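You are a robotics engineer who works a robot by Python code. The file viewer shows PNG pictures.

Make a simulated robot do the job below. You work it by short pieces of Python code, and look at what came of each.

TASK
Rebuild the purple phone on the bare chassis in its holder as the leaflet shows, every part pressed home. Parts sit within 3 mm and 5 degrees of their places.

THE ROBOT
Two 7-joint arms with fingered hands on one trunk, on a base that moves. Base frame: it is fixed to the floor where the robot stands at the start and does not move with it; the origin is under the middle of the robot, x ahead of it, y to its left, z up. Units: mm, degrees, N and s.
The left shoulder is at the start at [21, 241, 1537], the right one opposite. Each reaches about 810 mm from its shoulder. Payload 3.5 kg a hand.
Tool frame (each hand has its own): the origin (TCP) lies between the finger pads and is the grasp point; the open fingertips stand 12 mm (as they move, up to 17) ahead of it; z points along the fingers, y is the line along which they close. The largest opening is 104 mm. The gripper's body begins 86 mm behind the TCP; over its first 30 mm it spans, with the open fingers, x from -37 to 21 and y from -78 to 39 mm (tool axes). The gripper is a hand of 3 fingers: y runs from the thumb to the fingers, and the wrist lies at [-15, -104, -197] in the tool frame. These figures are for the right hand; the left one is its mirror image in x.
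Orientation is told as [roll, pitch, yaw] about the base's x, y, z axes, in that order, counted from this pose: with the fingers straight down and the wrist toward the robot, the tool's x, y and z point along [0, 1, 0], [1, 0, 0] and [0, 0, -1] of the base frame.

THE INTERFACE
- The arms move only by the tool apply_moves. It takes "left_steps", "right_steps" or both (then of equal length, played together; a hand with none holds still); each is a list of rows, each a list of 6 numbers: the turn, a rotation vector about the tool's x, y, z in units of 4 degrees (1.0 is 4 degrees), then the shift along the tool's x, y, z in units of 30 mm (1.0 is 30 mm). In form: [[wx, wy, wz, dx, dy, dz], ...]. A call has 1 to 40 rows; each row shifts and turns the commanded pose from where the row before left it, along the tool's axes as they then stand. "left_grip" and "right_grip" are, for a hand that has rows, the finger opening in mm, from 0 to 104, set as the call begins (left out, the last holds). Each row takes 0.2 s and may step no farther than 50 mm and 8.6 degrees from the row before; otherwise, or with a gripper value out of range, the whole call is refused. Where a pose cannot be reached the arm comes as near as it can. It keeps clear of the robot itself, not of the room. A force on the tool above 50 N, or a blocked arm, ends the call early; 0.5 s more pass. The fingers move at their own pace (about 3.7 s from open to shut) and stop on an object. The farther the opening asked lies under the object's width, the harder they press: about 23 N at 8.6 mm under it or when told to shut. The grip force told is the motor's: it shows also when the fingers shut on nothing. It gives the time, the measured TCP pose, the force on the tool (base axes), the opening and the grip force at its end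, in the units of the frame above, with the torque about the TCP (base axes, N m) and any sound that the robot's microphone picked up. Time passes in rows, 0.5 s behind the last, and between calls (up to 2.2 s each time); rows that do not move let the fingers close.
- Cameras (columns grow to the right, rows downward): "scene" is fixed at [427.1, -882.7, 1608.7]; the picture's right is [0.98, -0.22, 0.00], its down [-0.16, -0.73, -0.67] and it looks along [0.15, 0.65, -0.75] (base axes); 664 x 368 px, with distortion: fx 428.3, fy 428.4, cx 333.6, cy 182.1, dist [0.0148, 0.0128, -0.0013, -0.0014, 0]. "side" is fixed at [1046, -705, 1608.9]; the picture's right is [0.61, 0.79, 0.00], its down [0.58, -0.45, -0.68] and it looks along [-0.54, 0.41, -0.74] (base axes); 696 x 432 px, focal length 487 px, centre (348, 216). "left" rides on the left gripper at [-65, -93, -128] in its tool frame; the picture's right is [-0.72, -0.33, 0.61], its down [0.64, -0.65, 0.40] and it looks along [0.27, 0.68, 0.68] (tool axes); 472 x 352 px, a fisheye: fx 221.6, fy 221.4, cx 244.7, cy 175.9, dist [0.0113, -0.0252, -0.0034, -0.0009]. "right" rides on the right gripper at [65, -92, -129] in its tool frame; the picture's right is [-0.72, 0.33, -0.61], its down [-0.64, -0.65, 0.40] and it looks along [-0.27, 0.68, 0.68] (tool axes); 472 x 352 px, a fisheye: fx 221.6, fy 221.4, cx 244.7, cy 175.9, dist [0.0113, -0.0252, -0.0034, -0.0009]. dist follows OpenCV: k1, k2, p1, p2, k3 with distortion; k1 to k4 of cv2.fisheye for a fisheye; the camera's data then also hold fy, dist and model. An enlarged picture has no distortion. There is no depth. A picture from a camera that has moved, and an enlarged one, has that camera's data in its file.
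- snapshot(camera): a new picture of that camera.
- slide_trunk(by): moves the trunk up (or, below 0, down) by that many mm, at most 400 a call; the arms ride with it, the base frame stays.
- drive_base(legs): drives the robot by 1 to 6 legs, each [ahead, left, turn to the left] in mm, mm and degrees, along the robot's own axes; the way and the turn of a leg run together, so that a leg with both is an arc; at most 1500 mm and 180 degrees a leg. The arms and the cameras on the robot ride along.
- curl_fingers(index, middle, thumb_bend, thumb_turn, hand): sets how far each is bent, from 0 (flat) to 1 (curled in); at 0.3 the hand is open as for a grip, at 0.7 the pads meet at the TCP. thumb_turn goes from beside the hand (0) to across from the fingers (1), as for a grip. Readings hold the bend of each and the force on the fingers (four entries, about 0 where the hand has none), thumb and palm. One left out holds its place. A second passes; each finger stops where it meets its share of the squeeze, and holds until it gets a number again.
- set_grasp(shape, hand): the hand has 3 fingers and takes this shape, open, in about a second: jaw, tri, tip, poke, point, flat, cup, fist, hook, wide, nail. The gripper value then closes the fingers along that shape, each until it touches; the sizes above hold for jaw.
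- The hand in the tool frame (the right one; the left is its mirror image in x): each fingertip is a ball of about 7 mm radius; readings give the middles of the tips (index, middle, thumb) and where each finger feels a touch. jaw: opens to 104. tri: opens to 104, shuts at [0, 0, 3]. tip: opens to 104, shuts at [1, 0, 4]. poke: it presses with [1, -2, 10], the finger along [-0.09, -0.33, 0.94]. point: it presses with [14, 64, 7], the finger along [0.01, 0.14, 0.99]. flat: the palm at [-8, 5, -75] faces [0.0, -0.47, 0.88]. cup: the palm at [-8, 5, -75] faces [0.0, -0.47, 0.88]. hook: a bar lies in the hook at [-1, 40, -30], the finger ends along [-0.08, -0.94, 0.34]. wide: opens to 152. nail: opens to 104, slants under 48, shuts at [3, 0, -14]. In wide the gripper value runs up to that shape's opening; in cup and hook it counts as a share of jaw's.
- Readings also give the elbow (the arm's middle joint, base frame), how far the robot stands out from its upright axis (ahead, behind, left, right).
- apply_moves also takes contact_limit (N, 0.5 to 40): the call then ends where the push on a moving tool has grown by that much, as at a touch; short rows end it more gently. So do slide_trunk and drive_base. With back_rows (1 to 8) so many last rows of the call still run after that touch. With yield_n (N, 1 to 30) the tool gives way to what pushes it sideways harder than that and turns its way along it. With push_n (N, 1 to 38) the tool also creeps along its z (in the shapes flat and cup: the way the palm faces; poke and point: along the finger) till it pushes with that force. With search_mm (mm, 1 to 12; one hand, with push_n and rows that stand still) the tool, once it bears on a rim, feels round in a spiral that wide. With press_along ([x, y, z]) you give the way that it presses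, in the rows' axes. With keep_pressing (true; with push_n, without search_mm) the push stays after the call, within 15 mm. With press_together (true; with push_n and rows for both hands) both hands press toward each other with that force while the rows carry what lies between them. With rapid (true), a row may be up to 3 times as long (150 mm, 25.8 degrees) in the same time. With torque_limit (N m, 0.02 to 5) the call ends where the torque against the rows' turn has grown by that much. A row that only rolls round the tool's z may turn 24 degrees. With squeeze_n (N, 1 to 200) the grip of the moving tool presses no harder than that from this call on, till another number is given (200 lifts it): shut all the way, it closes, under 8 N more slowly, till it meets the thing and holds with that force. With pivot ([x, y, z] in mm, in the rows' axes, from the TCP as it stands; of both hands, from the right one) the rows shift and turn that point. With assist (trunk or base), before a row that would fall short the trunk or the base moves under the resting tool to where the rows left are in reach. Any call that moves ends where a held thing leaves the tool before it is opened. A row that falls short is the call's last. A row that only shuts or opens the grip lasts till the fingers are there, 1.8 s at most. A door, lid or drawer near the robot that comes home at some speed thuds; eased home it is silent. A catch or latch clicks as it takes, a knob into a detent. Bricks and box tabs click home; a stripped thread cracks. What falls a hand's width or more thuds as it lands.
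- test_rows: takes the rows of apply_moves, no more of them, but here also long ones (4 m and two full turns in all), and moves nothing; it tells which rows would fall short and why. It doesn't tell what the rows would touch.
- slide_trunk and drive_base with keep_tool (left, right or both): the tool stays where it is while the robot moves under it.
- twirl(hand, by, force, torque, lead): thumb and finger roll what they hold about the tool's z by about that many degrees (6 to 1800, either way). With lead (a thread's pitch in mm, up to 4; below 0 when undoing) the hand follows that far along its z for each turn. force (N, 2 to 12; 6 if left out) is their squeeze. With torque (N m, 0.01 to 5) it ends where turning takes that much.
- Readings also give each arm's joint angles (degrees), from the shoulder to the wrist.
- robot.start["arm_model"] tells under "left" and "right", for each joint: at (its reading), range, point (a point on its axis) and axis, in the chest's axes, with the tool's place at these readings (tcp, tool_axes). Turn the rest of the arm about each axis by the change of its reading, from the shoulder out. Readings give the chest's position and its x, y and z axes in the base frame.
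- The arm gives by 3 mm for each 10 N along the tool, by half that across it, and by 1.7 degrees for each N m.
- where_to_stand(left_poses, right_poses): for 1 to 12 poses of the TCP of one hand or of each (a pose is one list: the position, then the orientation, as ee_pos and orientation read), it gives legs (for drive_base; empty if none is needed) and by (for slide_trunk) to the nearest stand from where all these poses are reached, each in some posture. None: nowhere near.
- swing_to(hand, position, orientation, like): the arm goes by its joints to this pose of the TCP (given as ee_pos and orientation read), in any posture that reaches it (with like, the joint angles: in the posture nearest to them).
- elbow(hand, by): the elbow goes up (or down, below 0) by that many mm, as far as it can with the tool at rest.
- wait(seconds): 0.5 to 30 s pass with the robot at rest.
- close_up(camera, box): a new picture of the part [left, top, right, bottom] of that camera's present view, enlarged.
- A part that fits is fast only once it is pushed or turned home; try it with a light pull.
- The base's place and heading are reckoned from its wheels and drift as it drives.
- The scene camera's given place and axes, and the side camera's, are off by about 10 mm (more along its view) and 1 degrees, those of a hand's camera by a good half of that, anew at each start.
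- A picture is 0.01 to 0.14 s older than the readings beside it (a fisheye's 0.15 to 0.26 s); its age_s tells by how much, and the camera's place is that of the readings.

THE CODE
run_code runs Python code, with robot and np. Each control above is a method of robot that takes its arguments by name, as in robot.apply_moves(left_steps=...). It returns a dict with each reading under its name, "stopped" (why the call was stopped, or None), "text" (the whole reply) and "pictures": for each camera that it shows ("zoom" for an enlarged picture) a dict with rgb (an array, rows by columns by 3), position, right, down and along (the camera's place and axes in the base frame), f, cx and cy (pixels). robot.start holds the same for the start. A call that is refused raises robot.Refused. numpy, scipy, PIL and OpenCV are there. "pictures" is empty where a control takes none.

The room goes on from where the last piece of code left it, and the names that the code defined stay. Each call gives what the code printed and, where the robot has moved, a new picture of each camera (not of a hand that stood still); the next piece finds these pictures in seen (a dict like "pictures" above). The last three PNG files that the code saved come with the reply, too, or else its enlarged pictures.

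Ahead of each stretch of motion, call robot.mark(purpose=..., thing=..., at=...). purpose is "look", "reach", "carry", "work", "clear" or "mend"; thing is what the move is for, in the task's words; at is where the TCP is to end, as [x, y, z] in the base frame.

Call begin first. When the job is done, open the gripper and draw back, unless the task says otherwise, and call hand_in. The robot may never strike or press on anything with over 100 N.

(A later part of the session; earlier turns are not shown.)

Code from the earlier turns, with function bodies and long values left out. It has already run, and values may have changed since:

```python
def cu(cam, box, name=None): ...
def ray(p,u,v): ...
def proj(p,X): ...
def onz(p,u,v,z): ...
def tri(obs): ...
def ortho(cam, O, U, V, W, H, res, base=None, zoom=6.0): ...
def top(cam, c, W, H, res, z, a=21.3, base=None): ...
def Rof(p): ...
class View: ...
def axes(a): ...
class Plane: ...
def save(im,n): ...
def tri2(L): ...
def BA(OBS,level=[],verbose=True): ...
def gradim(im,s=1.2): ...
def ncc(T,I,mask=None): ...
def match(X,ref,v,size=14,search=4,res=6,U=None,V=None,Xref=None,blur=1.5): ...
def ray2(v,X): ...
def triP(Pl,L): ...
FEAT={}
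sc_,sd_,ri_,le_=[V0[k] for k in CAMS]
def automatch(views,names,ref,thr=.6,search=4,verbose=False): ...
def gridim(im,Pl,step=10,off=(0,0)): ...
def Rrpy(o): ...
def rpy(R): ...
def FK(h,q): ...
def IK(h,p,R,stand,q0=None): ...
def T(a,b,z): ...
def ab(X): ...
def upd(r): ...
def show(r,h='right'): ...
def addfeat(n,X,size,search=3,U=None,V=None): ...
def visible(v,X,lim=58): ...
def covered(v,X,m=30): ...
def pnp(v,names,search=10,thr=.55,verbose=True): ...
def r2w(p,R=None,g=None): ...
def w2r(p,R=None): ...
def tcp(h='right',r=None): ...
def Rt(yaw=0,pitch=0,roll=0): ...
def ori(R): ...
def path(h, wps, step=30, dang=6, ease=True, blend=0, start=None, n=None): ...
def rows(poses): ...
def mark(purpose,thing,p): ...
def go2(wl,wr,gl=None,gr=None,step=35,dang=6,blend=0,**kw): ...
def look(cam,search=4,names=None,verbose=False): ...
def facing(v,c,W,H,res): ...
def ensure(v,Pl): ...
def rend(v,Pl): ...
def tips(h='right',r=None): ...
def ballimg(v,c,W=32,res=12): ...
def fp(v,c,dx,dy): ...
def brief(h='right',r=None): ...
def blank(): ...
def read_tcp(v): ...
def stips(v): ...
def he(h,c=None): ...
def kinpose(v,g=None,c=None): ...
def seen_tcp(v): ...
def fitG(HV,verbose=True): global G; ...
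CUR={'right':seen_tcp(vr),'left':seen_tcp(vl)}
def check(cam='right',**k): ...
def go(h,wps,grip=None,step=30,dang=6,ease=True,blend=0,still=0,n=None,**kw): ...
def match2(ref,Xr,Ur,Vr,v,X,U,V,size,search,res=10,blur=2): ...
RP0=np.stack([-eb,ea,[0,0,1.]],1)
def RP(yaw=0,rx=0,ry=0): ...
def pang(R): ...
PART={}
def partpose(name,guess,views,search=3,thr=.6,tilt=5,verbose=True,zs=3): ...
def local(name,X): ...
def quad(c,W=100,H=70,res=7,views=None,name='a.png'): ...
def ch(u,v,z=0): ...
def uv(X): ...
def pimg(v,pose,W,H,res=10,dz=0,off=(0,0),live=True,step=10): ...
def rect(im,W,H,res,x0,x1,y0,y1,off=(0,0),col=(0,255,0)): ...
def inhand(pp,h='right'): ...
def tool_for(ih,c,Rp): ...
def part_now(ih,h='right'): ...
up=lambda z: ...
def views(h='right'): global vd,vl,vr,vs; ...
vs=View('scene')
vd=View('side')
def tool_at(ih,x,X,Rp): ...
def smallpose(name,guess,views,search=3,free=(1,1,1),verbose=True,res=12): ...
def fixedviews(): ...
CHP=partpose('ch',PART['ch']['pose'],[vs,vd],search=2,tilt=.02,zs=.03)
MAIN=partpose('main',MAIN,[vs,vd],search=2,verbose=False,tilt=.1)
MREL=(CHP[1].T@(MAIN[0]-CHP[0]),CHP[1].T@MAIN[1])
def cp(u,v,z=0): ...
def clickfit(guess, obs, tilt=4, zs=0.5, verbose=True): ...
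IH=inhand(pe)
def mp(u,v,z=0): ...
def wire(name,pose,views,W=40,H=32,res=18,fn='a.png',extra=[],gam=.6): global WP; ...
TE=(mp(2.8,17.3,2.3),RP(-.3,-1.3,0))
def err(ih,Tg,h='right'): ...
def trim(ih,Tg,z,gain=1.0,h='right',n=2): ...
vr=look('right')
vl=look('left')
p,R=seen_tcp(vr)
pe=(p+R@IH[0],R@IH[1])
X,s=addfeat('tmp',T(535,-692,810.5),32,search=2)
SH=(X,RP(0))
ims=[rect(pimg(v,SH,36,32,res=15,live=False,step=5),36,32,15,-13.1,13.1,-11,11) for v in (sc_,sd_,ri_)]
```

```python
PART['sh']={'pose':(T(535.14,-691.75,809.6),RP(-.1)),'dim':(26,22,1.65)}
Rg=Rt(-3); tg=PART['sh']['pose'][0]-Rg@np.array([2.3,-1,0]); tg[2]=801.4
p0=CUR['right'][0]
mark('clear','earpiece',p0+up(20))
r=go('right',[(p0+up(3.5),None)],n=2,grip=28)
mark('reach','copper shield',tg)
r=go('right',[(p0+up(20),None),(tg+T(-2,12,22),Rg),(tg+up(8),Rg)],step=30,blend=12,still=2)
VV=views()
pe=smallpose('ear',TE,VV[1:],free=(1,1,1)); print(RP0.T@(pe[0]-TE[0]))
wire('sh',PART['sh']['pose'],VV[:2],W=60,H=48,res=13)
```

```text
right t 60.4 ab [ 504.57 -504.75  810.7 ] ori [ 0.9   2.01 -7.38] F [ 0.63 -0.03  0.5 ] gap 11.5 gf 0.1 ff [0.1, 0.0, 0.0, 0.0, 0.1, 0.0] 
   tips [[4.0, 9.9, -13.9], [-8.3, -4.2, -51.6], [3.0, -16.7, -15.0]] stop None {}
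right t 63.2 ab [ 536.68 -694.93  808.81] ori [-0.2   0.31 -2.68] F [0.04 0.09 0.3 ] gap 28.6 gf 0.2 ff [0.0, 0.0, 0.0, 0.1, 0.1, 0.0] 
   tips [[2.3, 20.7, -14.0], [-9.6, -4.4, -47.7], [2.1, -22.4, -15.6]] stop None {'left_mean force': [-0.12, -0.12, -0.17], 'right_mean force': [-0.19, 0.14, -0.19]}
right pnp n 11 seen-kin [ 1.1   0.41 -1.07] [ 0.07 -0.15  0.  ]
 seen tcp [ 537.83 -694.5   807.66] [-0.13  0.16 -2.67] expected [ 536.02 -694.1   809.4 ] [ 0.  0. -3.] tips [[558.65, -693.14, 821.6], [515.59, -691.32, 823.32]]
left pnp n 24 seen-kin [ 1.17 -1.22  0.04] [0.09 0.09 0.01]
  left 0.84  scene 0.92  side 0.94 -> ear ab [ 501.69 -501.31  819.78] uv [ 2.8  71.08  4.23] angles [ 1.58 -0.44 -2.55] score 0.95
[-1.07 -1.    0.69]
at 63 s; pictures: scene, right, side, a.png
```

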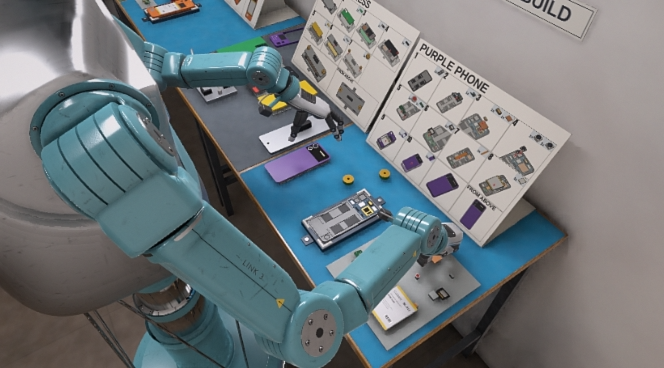

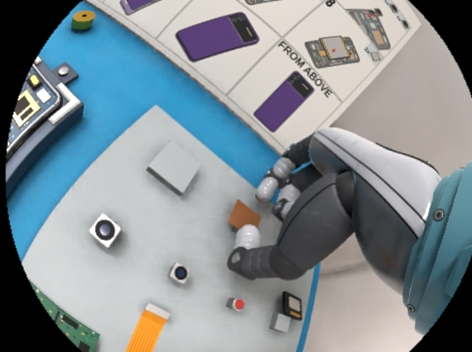

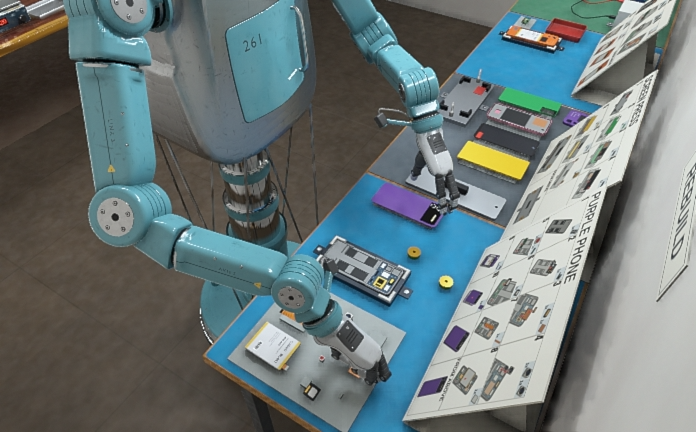

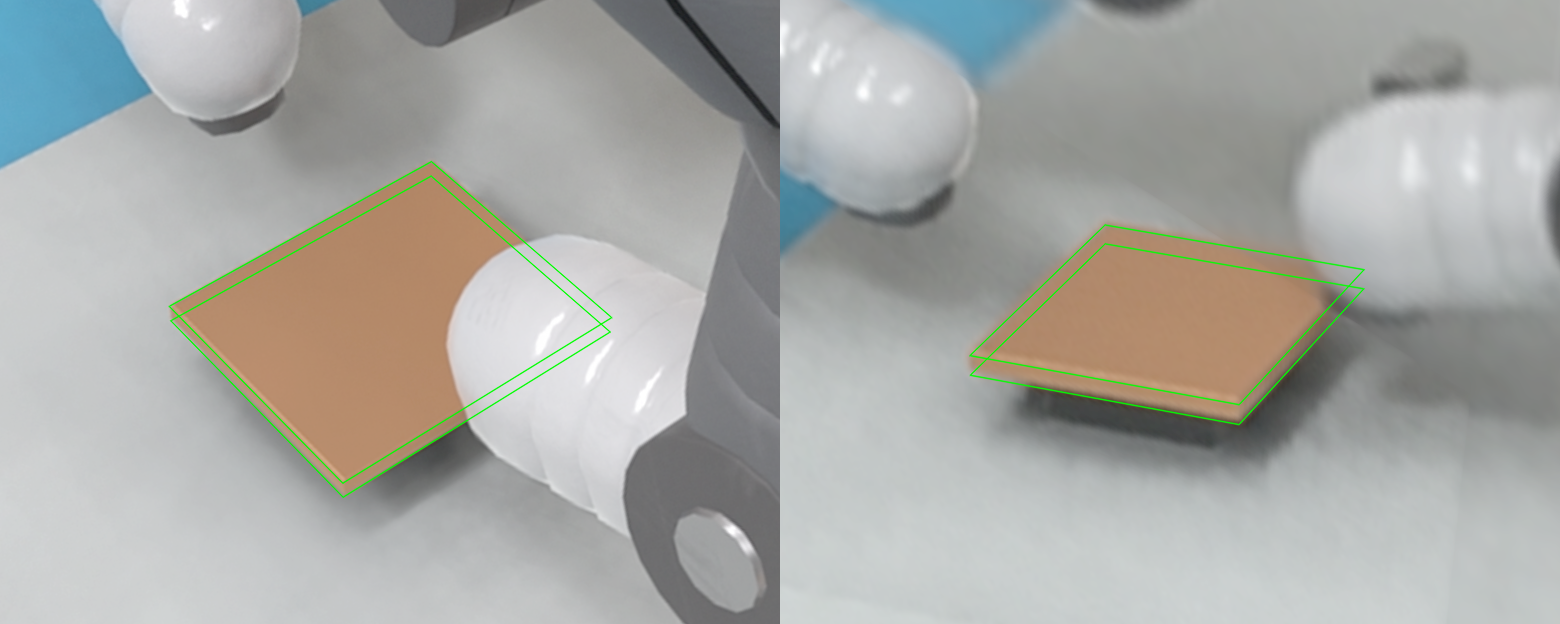

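```python
def chassis(vv,verbose=False):
    global CHP,MAIN
    CHP=partpose('ch',CHP,vv,search=2,tilt=.02,zs=.03,verbose=verbose,thr=.75); MAIN=(CHP[0]+CHP[1]@MREL[0],CHP[1]@MREL[1]); print('chassis',uv(CHP[0]),pang(CHP[1]))
chassis([vs,vd,vl])
M2=partpose('main',MAIN,[vs,vd,vl],search=2,verbose=False,tilt=.3); print(CHP[1].T@(M2[0]-CHP[0]),pang(M2[1]),'ear in board',M2[1].T@(pe[0]-M2[0]))
save(np.hstack([pimg(v,(cp(0,54.9,1.2),CHP[1]),80,56) for v in (vs,vd)]),'b.png')
tg[2]=801.4
r=go('right',[(tg+T(.3,0,0),Rg)],n=3,still=1)
vr=check()
if abs(CUR['right'][0][2]-801.4)<.55:
    r=go('right',[],grip=0,still=5,squeeze_n=3)
else:
    r=go('right',[(CUR['right'][0]+up(.8*(801.4-CUR['right'][0][2])),None)],n=1,grip=0,still=5,squeeze_n=3)
VV=views()
wire('sh',PART['sh']['pose'],VV[:2],W=48,H=40,res=16)
```

```text
chassis [-0.25 -0.46  0.07] [-0.01 -0.   -0.  ]
[ 0.44 54.4   1.17] [-0.06  0.04 -0.27] ear in board [ 2.52 17.15  3.02]
right t 64.2 ab [ 535.61 -692.38  803.01] ori [ 0.2  -0.09 -3.18] F [0.76 0.56 0.4 ] gap 28.6 gf 0.0 ff [0.1, 0.0, 0.1, 0.0, 0.0, 0.0] 
   tips [[2.3, 20.7, -14.0], [-9.6, -4.4, -47.7], [2.1, -22.4, -15.6]] stop None {}
right pnp n 10 seen-kin [ 0.5  -0.86 -0.74] [ 0.04 -0.08  0.03]
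 seen tcp [ 536.14 -693.24  802.23] [ 0.24 -0.17 -3.15] expected [ 536.32 -694.1   801.4 ] [ 0.  0. -3.] tips [[556.89, -692.14, 816.3], [513.84, -689.98, 817.77]]
right t 66.2 ab [ 535.65 -692.29  803.41] ori [ 0.2   0.01 -3.18] F [0.17 0.15 0.8 ] gap 16.0 gf 3.1 ff [3.9, 0.0, 0.0, 0.1, 3.6, 0.0] 
   tips [[2.7, 15.1, -12.1], [-9.3, -3.5, -51.8], [2.3, -18.2, -15.2]] stop None {'left_mean force': [-0.18, -0.02, -0.08], 'right_mean force': [0.11, -0.12, 0.81], 'right_touch': [[-2.5, 10.6, -7.1], None, [-1.3, -12.6, -6.8]]}
right pnp n 10 seen-kin [ 0.48 -0.96 -1.24] [ 0.05 -0.15 -0.  ]
 seen tcp [ 536.16 -693.24  802.1 ] [ 0.25 -0.14 -3.18] expected [ 536.14 -693.24  801.57] [ 0.24 -0.17 -3.15] tips [[551.36, -691.43, 814.25], [518.08, -690.0, 817.26]]
left pnp n 24 seen-kin [ 1.08 -1.2   0.02] [0.08 0.09 0.01]
at 66 s; pictures: scene, right, side, b.png, a.png
```

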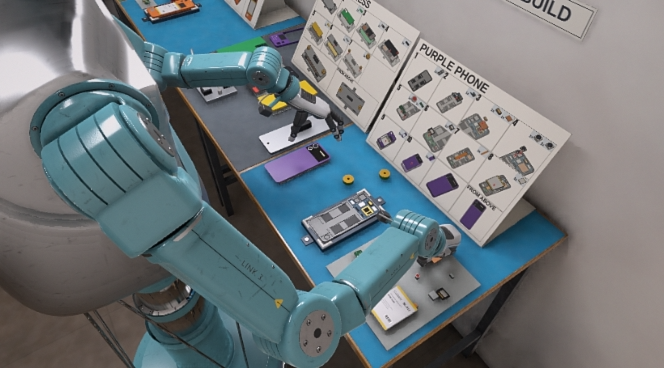

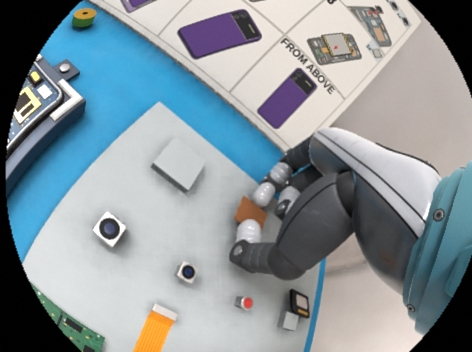

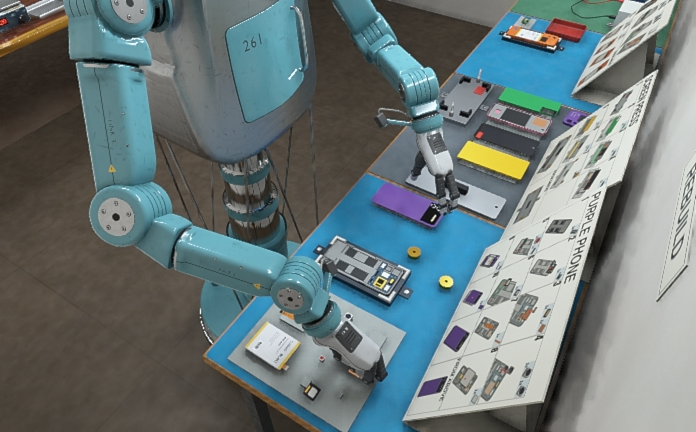

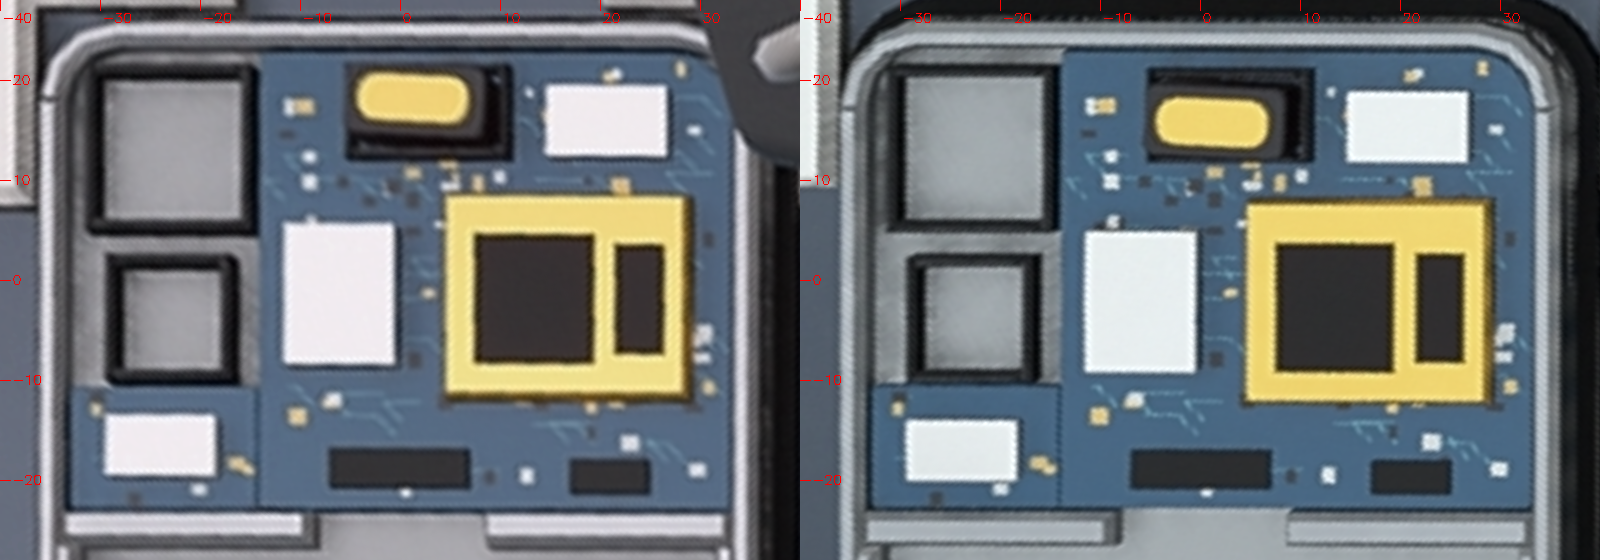

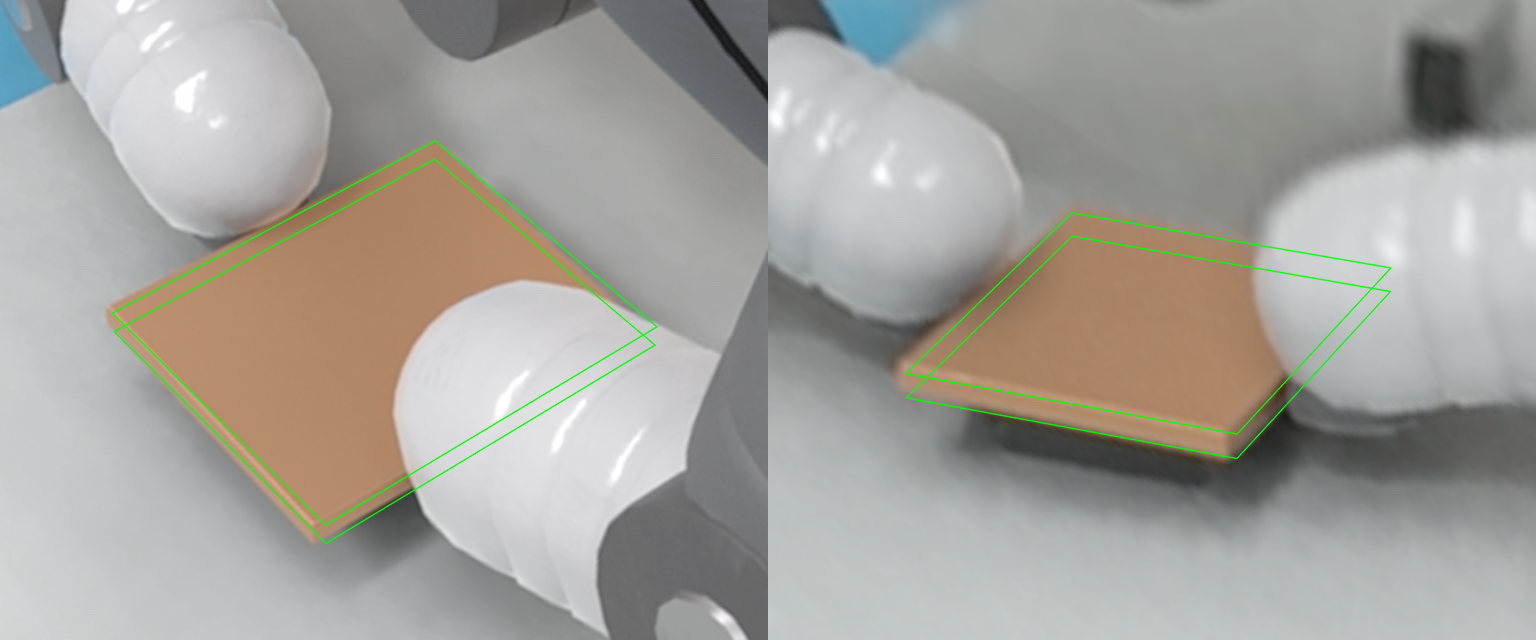

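```python
ps=clickfit(PART['sh']['pose'],[(vr,WP[0],(106,305),(-13,11,0)),(vr,WP[0],(315,544),(-13,-11,-1.65)),(vr,WP[0],(434,139),(13,11,0)),(vl,WP[1],(895-768,362),(-13,11,0)),(vl,WP[1],(1228-768,461),(-13,-11,-1.65)),(vl,WP[1],(1071-768,205),(13,11,0))])
IH=inhand(ps)
TS=(mp(16.75,-1.25,1.65),RP(-.3))
pt,Rt_=tool_for(IH,TS[0]+up(6),TS[1]); print(ab(pt),ori(Rt_))
mark('carry','copper shield',pt-up(6))
p0=CUR['right'][0]
r=go('right',[(p0+up(20),None),(pt+T(6,-20,10),Rt_),(pt+T(.8,1.2,0),Rt_)],step=26,blend=12,still=2)
VV=views(); err(IH,TS)
wire('sh',part_now(IH),VV[:2],W=48,H=40,res=16)
```

```text
fit ab [ 535.3  -691.37  809.87] angles [ 1.87  0.41 -0.99] res [-0.03 -0.09 -0.06 -0.03 -0.06 -0.15  0.25  0.1  -0.06  0.01  0.03  0.11]
[ 483.8  -517.45  816.72] [-0.23  1.71 -2.5 ]
right t 69.1 ab [ 483.23 -516.57  816.71] ori [-0.2   1.71 -2.28] F [ 0.32 -0.02 -0.4 ] gap 15.7 gf 2.8 ff [3.6, 0.1, 0.1, 0.1, 3.6, 0.1] 
   tips [[2.7, 15.1, -12.1], [-9.3, -3.5, -51.8], [3.2, -18.2, -14.6]] stop None {'left_mean force': [-0.26, 0.15, 0.25], 'right_mean force': [0.31, 0.16, 0.47], 'right_touch': [[-2.2, 10.2, -6.6], None, [-1.2, -11.5, -6.9]]}
right pnp n 18 seen-kin [-0.64 -0.42  0.32] [-0.15  0.04 -0.07]
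 seen tcp [ 482.55 -517.    817.11] [-0.36  1.74 -2.35] expected [ 484.6  -516.25  816.72] [-0.23  1.71 -2.5 ] tips [[498.11, -514.86, 828.73], [464.95, -512.99, 832.24]]
left pnp n 22 seen-kin [ 1.15 -1.37 -0.05] [0.09 0.07 0.01]
  off (u,v,z) [-0.46 -1.25  6.39] ang [-0.04 -0.13 -0.15]
at 69 s; pictures: scene, right, side, a.png
```

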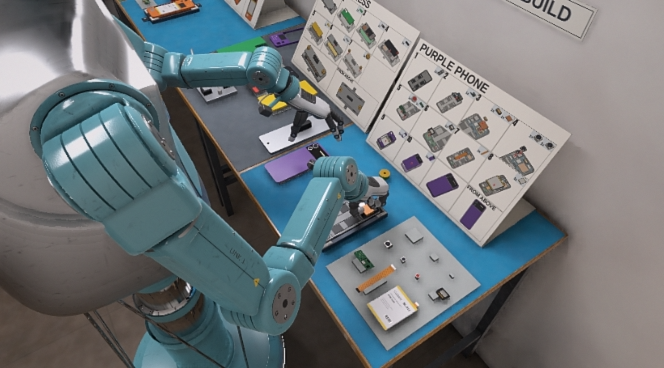

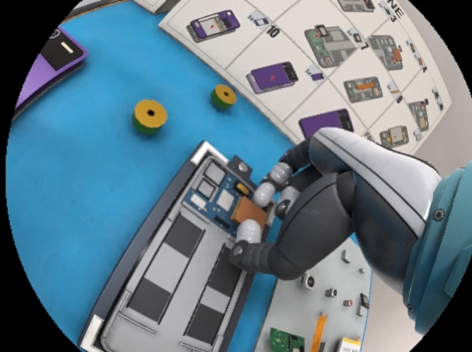

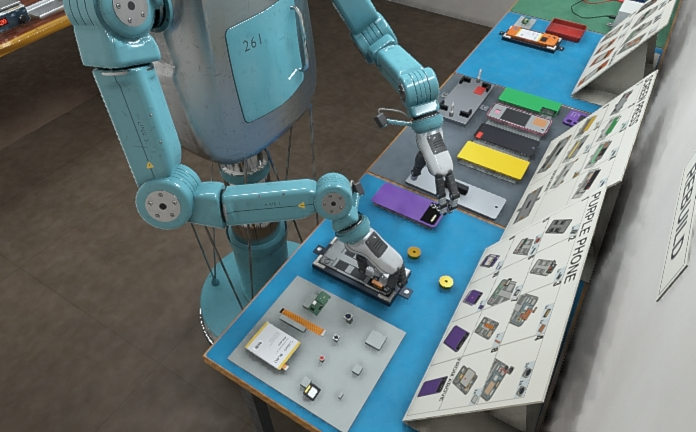

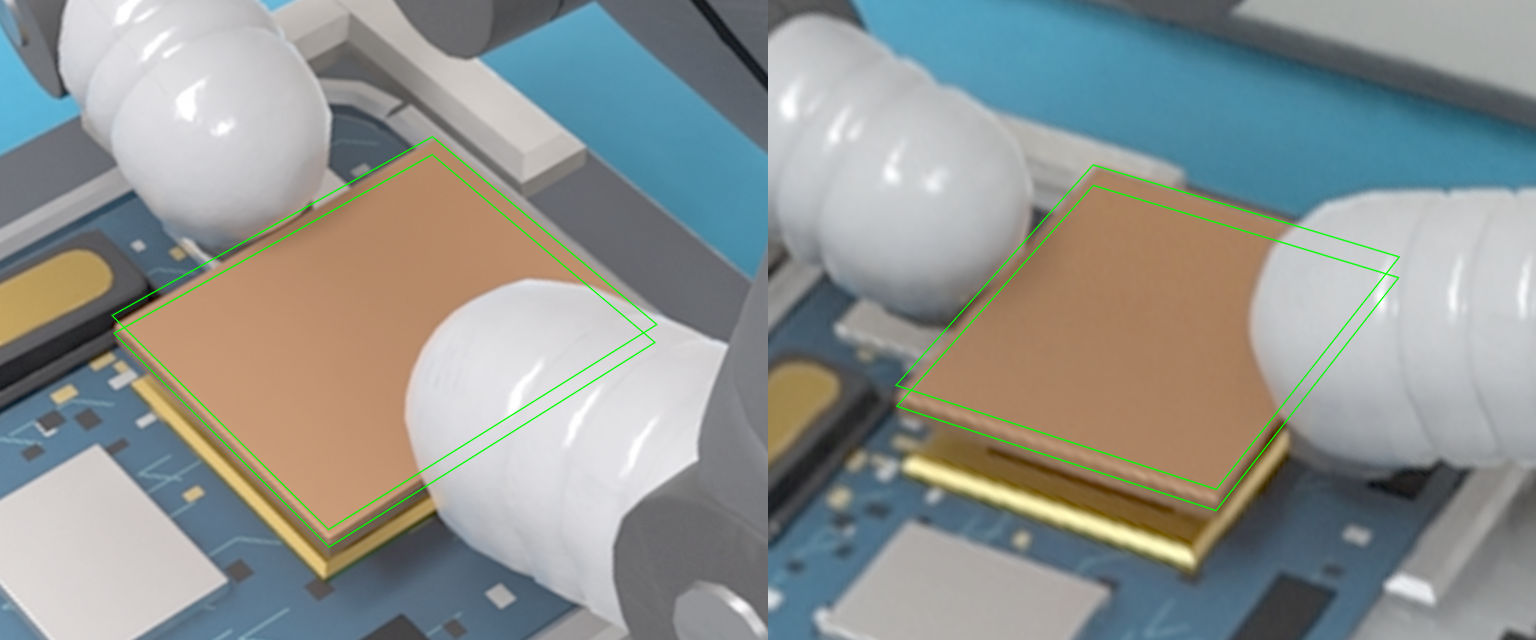

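```python
ps=clickfit(part_now(IH),[(vr,WP[0],(115,326),(-13,11,0)),(vr,WP[0],(328,539),(-13,-11,0)),(vr,WP[0],(329,556),(-13,-11,-1.65)),(vr,WP[0],(438,141),(13,11,0)),(vr,WP[0],(620,294),(13,0,0),(0,1,0)),(vl,WP[1],(899-768,397),(-13,11,0)),(vl,WP[1],(1218-768,500),(-13,-11,0)),(vl,WP[1],(1098-768,167),(13,11,0)),(vl,WP[1],(1290-768,225),(13,0,0),(0,1,0))],tilt=2)
IH=inhand(ps); err(IH,TS)
c,R=part_now(IH); d=TS[0]+up(2.3)-c; d[:2]*=.75
pt,Rt_=tool_for(IH,c+d,TS[1])
r=go('right',[(pt,Rt_)],n=3,still=2); vr=check(); err(IH,TS); blank()
```

```text
fit ab [ 481.64 -515.02  824.52] angles [-0.7  -1.82 -0.7 ] res [ 0.02 -0.    0.01  0.01  0.03  0.02 -0.07 -0.02  0.04  0.   -0.02 -0.05 -0.02  0.05  0.03 -0.04]
  off (u,v,z) [-0.51 -1.52  6.02] ang [-0.7  -1.82 -0.7 ]
right t 70.2 ab [ 484.37 -516.36  812.71] ori [ 1.4   1.51 -2.18] F [0.11 0.28 0.4 ] gap 15.7 gf 2.8 ff [3.6, 0.0, 0.0, 0.0, 3.8, 0.0] 
   tips [[2.7, 15.1, -12.1], [-9.3, -3.5, -51.8], [3.2, -18.2, -14.6]] stop None {'left_mean force': [0.2, 0.14, 0.31], 'right_mean force': [0.01, -0.63, 0.14], 'right_touch': [[-1.9, 10.5, -6.7], None, [-1.8, -11.9, -6.6]]}
right pnp n 18 seen-kin [ 0.28  0.16 -0.06] [ 0.02 -0.15 -0.09]
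 seen tcp [ 484.66 -516.17  812.58] [ 1.42  1.36 -2.27] expected [ 483.8  -517.15  813.34] [ 1.48  1.09 -1.89] tips [[500.13, -514.38, 824.38], [466.94, -512.63, 827.69]]
  off (u,v,z) [-1.12  0.53  1.55] ang [-0.27 -0.05 -0.67]
at 70 s; pictures: scene, right, side, a.png
```

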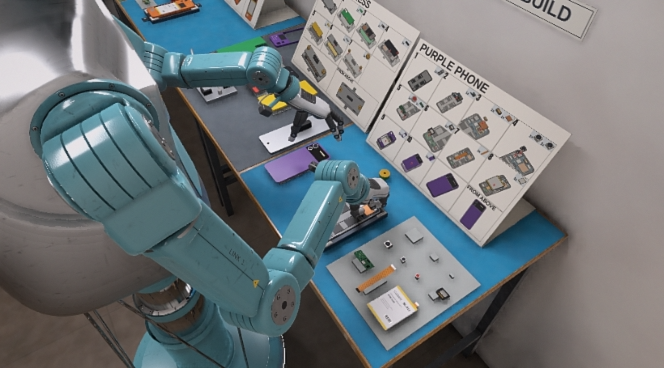

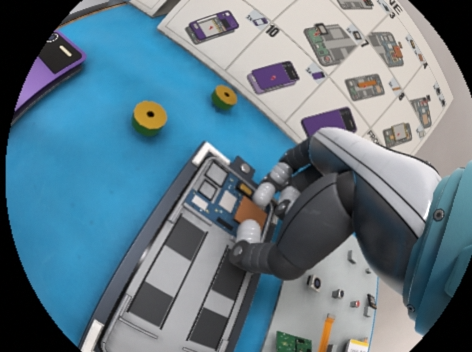

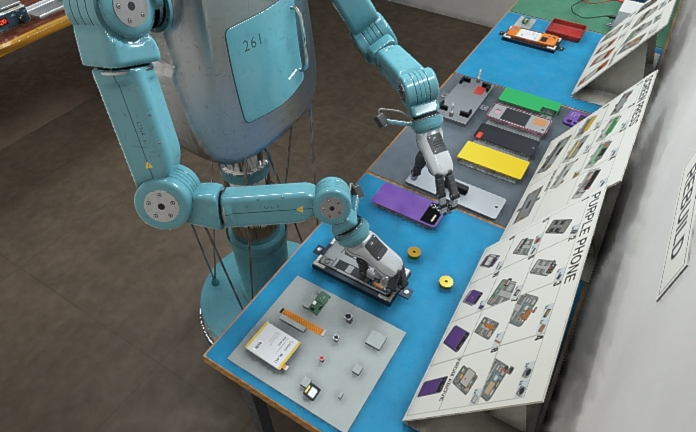

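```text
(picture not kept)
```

```python
vr=trim(IH,TS,1.2,1.1); vl=look('left')
wire('sh',part_now(IH),[vr,vl],W=48,H=40,res=16,extra=[TS])
```

```text
right t 71.1 ab [ 483.68 -517.06  812.31] ori [ 1.4   1.51 -2.18] F [0.05 0.41 0.3 ] gap 15.7 gf 3.5 ff [3.6, 0.0, 0.1, 0.1, 3.6, 0.0] 
   tips [[2.7, 15.1, -12.1], [-9.3, -3.5, -51.8], [3.2, -18.2, -14.6]] stop None {'left_mean force': [0.41, -0.13, -0.13], 'right_mean force': [0.29, -0.34, 0.0], 'right_touch': [[-1.7, 9.7, -7.3], None, [-1.4, -12.2, -6.6]]}
right pnp n 18 seen-kin [0.37 0.09 0.33] [ 0.01 -0.17 -0.1 ]
 seen tcp [ 484.06 -516.93  812.57] [ 1.41  1.34 -2.27] expected [ 484.08 -517.4   812.23] [ 1.42  1.36 -2.27] tips [[499.52, -515.14, 824.38], [466.33, -513.39, 827.67]]
  off (u,v,z) [-0.36 -0.08  1.54] ang [-0.25 -0.07 -0.68]
left pnp n 22 seen-kin [ 1.2  -1.27 -0.09] [0.08 0.06 0.01]
at 71 s; pictures: scene, side, a.png
```

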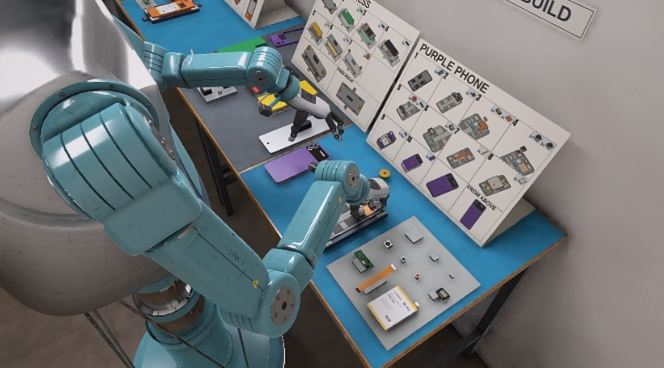

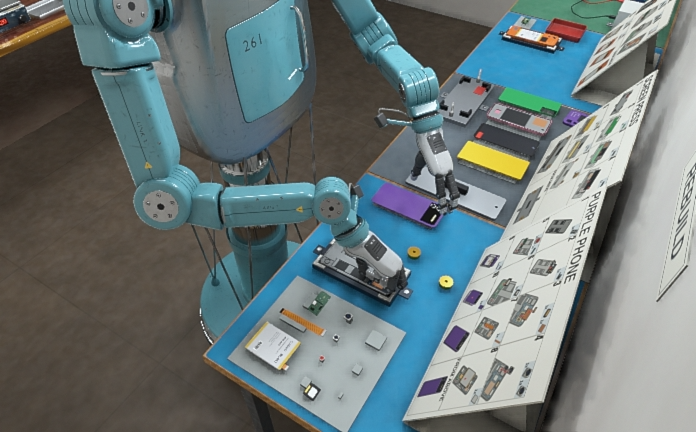

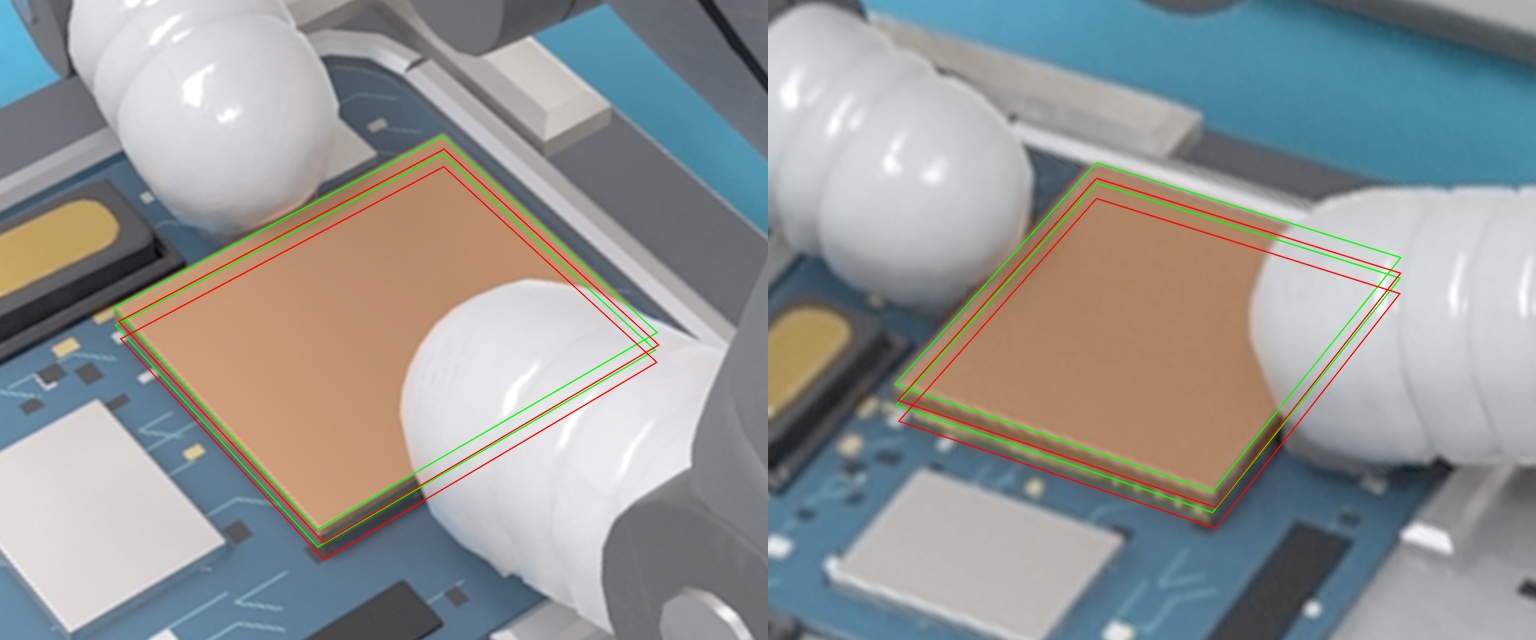

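```python
def loaded(ih,Tg,h='right'):
    global vr,vl
    vr=look('right'); vl=look('left'); p,R=seen_tcp(vr if h=='right' else vl); pe=(p+R@ih[0],R@ih[1]); print('off',RP0.T@(pe[0]-Tg[0]),pang(pe[1])); return pe
mark('work','copper shield',CUR['right'][0]-up(1.5))
r=go('right',[(CUR['right'][0]+T(0,-.2,-4),None)],n=4,still=2)
wire('sh',loaded(IH,TS),[vr,vl],W=48,H=40,res=16,extra=[TS])
```

```text
right t 72.4 ab [ 484.17 -516.61  812.61] ori [ 1.4   1.11 -2.38] F [ 0.9  -0.99  5.4 ] gap 16.5 gf 3.2 ff [9.6, 0.0, 0.1, 0.0, 5.1, 0.1] 
   tips [[2.3, 15.4, -14.3], [-9.3, -3.5, -51.8], [3.2, -18.2, -14.6]] stop None {'left_mean force': [-0.19, -0.11, 0.09], 'right_mean force': [0.55, 0.04, 5.08], 'right_touch': [[1.3, 12.8, -7.0], None, [-1.0, -13.4, -7.0]]}
right pnp n 18 seen-kin [ 0.34 -0.36 -1.12] [ 0.08 -0.09  0.08]
left pnp n 22 seen-kin [ 1.1  -1.29 -0.07] [0.07 0.05 0.01]
off [-0.3   0.4   0.38] [ 0.07 -0.   -0.7 ]
at 72 s; pictures: scene, side, a.png
```

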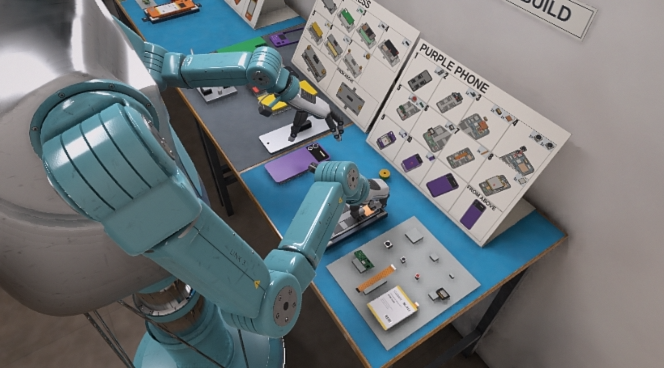

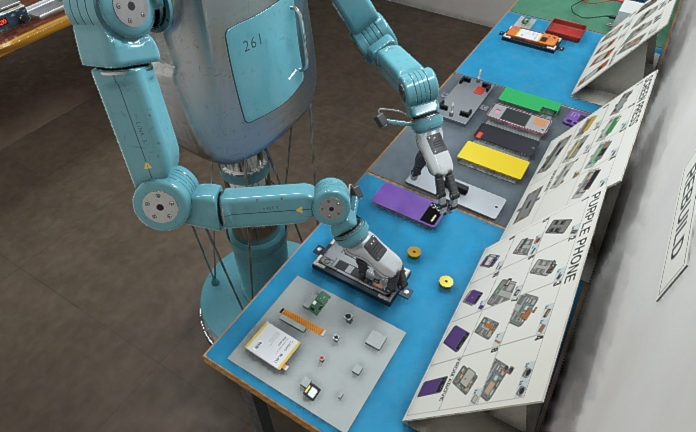

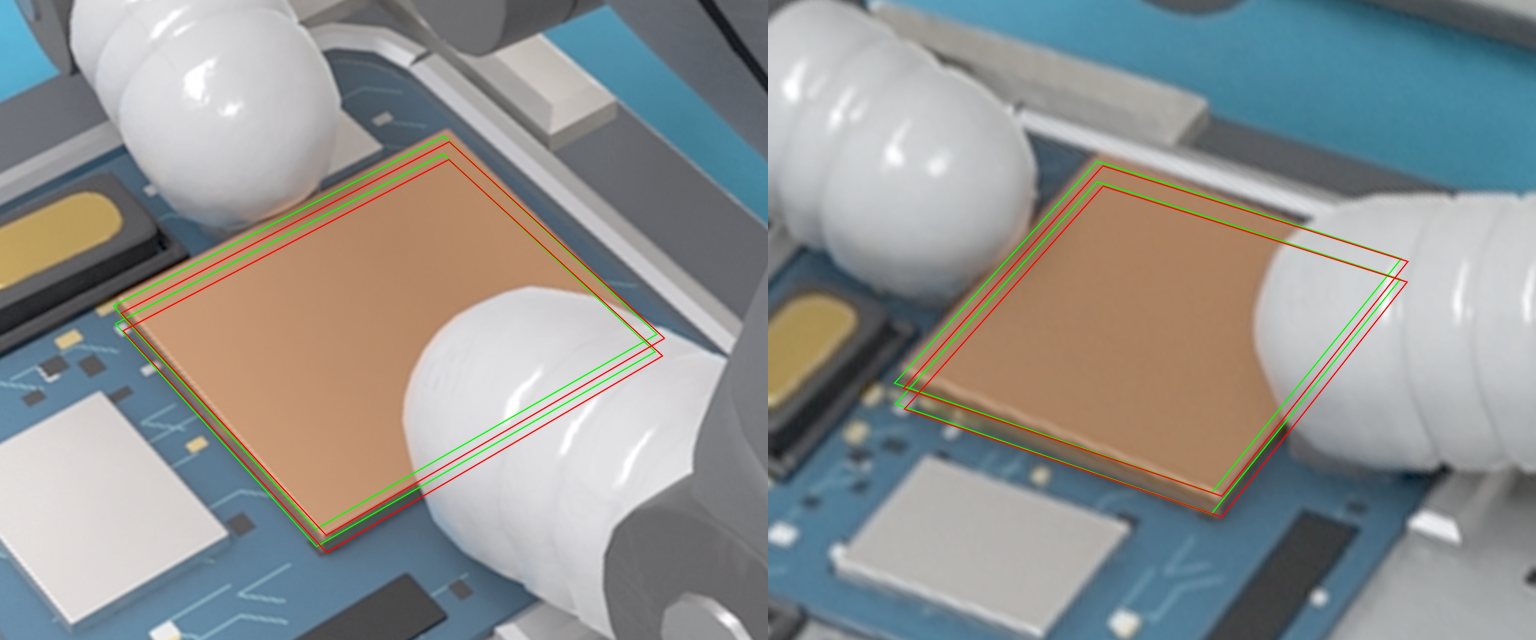

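```python
def nailpress(X,R,gap,depth,h='right',pre=[],lift=4):
    # X: point on the part's top; the index nail's back goes there
    off=np.array([2.3,gap/2+4.5,-6.3]); pt=X-R@off
    mark('work',THING,pt)
    p0=CUR[h][0]
    r=go(h,pre+[(pt+up(lift),R),(pt+up(.5),R)],grip=gap,step=9,dang=3,blend=2)
    r=go(h,[(pt-up(depth),R)],n=4,still=1)
    return r
THING='copper shield'
p0=CUR['right'][0]
r=go('right',[(p0+up(3),None)],n=1,grip=23,still=1)
r=nailpress(TS[0]+up(1),Rt(-2,5),23,6.5,pre=[(p0+up(9),None)])
vr=look('right'); vl=look('left')
wire('sh',TS,[vr,vl],W=48,H=40,res=16)
```

```text
right t 73.3 ab [ 483.23 -516.57  812.41] ori [ 1.3   1.41 -2.18] F [ 0.54 -0.53  1.  ] gap 21.3 gf 0.0 ff [1.0, 0.1, 0.0, 0.0, 0.2, 0.1] 
   tips [[3.3, 16.7, -13.8], [-9.3, -3.5, -51.8], [3.3, -19.8, -13.6]] stop None {'right_touch': [[2.5, 18.2, -6.5], None, None]}
right t 74.7 ab [ 466.84 -518.08  814.31] ori [ 0.1   4.71 -1.38] F [0.03 1.17 0.9 ] gap 23.0 gf 0.0 ff [1.7, 0.1, 0.0, 0.1, 0.0, 0.1] 
   tips [[3.1, 18.0, -13.2], [-8.4, -4.3, -48.5], [3.0, -18.5, -16.1]] stop None {'right_touch': [[4.9, 21.3, -6.9], None, None]}
right t 76.1 ab [ 467.18 -517.46  812.81] ori [ 0.3   4.11 -1.48] F [-0.15 -0.37 10.8 ] gap 23.1 gf 0.1 ff [10.7, 0.0, 0.0, 0.1, 0.0, 0.0] 
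   tips [[1.5, 17.8, -13.6], [-8.4, -4.3, -48.5], [3.0, -18.5, -16.1]] stop None {'right_touch': [[5.4, 21.5, -8.2], None, None], 'heard': 'snap'}
right pnp n 19 seen-kin [-0.07 -0.85 -0.13] [-0.1  -0.12 -0.04]
left pnp n 21 seen-kin [ 1.15 -1.35 -0.12] [-0.    0.06  0.01]
at 76 s; pictures: scene, right, side, a.png
```

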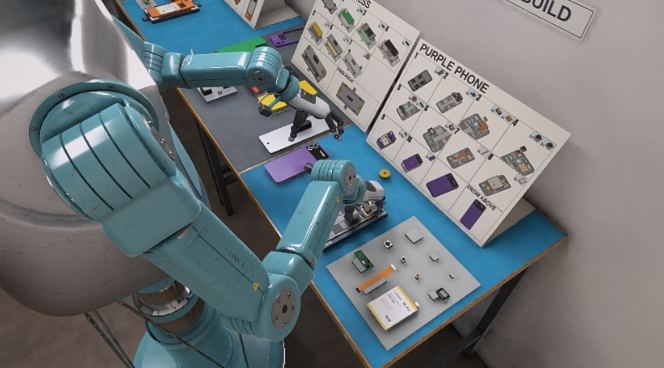

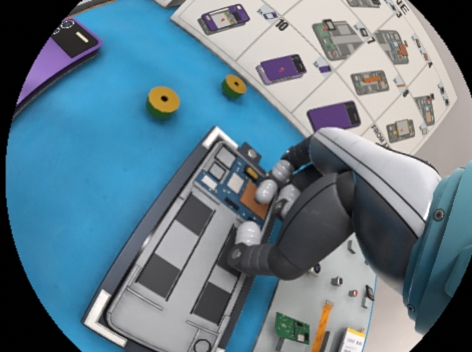

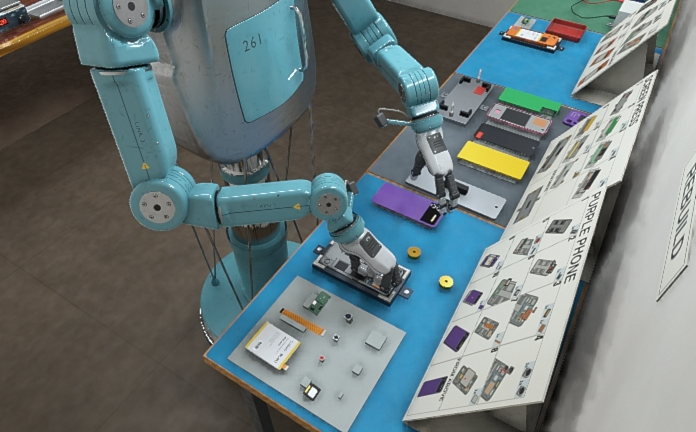

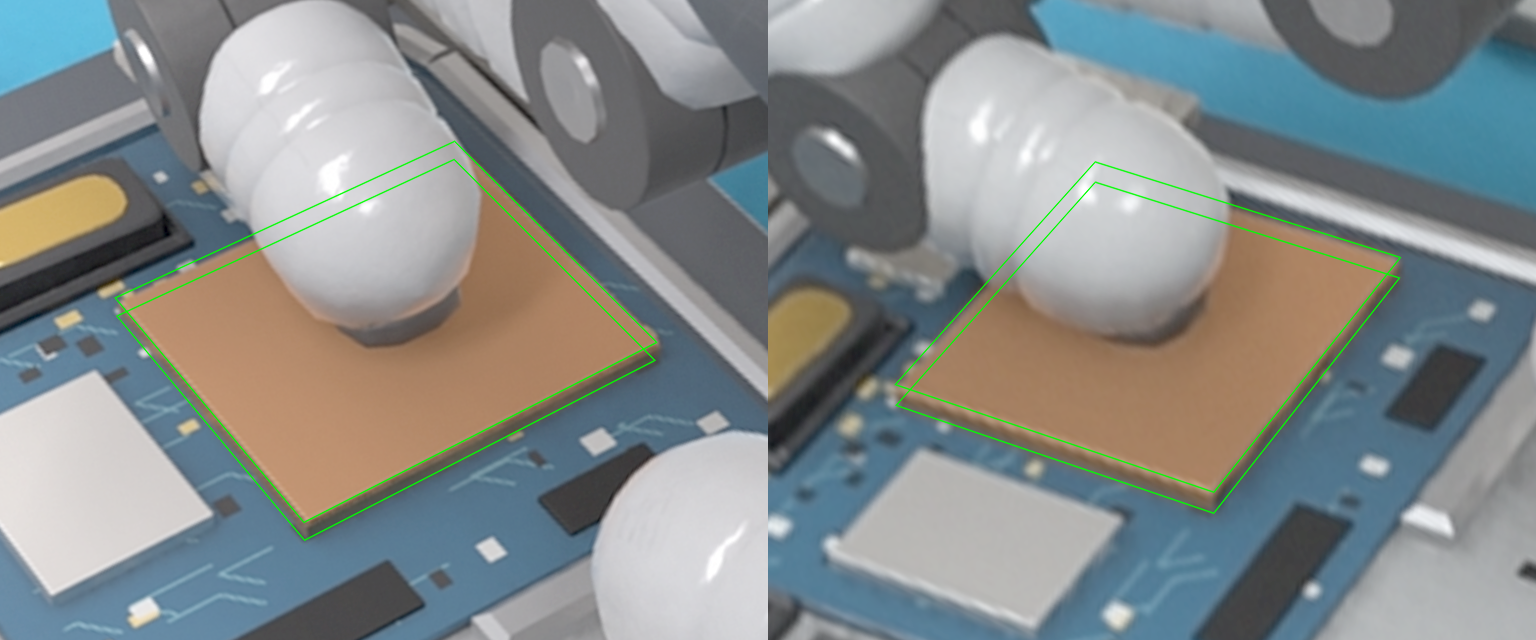

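```python
FEAT.pop('f_cb')
THING='large camera'
Rg=Rt(-6.5); tg=PART['cb']['pose'][0]-Rg@np.array([.8,-3.0,0]); tg[2]=806.1
p0=CUR['right'][0]
mark('reach',THING,tg)
r=go('right',[(p0+up(20),None),(tg+T(0,12,19),Rg),(tg+up(8),Rg)],step=22,blend=10,still=2)
VV=views(); chassis([vs,vd,vl])
save(np.hstack([pimg(v,(cp(0,54.9,1.2),CHP[1]),80,56) for v in (vl,vd)]),'b.png')
wire('cb',PART['cb']['pose'],VV[:2],W=60,H=48,res=13)
```

```text
right t 78.4 ab [ 470.38 -612.62  813.91] ori [ 0.2   0.01 -6.08] F [-0.33 -0.84  0.7 ] gap 23.1 gf 0.1 ff [0.0, 0.0, 0.0, 0.1, 0.0, 0.0] 
   tips [[2.9, 18.4, -13.6], [-8.4, -4.3, -48.5], [3.0, -18.5, -16.1]] stop None {'left_mean force': [-0.32, -0.03, 0.25], 'right_mean force': [0.03, 0.19, 0.58]}
right pnp n 17 seen-kin [-0.25 -1.06 -0.72] [-0.04 -0.09 -0.09]
 seen tcp [ 470.12 -613.65  813.17] [ 0.16 -0.08 -6.17] expected [ 471.04 -613.59  814.1 ] [ 0.   0.  -6.5] tips [[488.7, -612.78, 826.81], [452.02, -608.73, 829.26]]
left pnp n 23 seen-kin [ 1.16 -1.22 -0.02] [0.08 0.08 0.  ]
chassis [ 0.17 -0.13  0.08] [-0.01 -0.   -0.23]
at 78 s; pictures: scene, right, side, b.png, a.png
```

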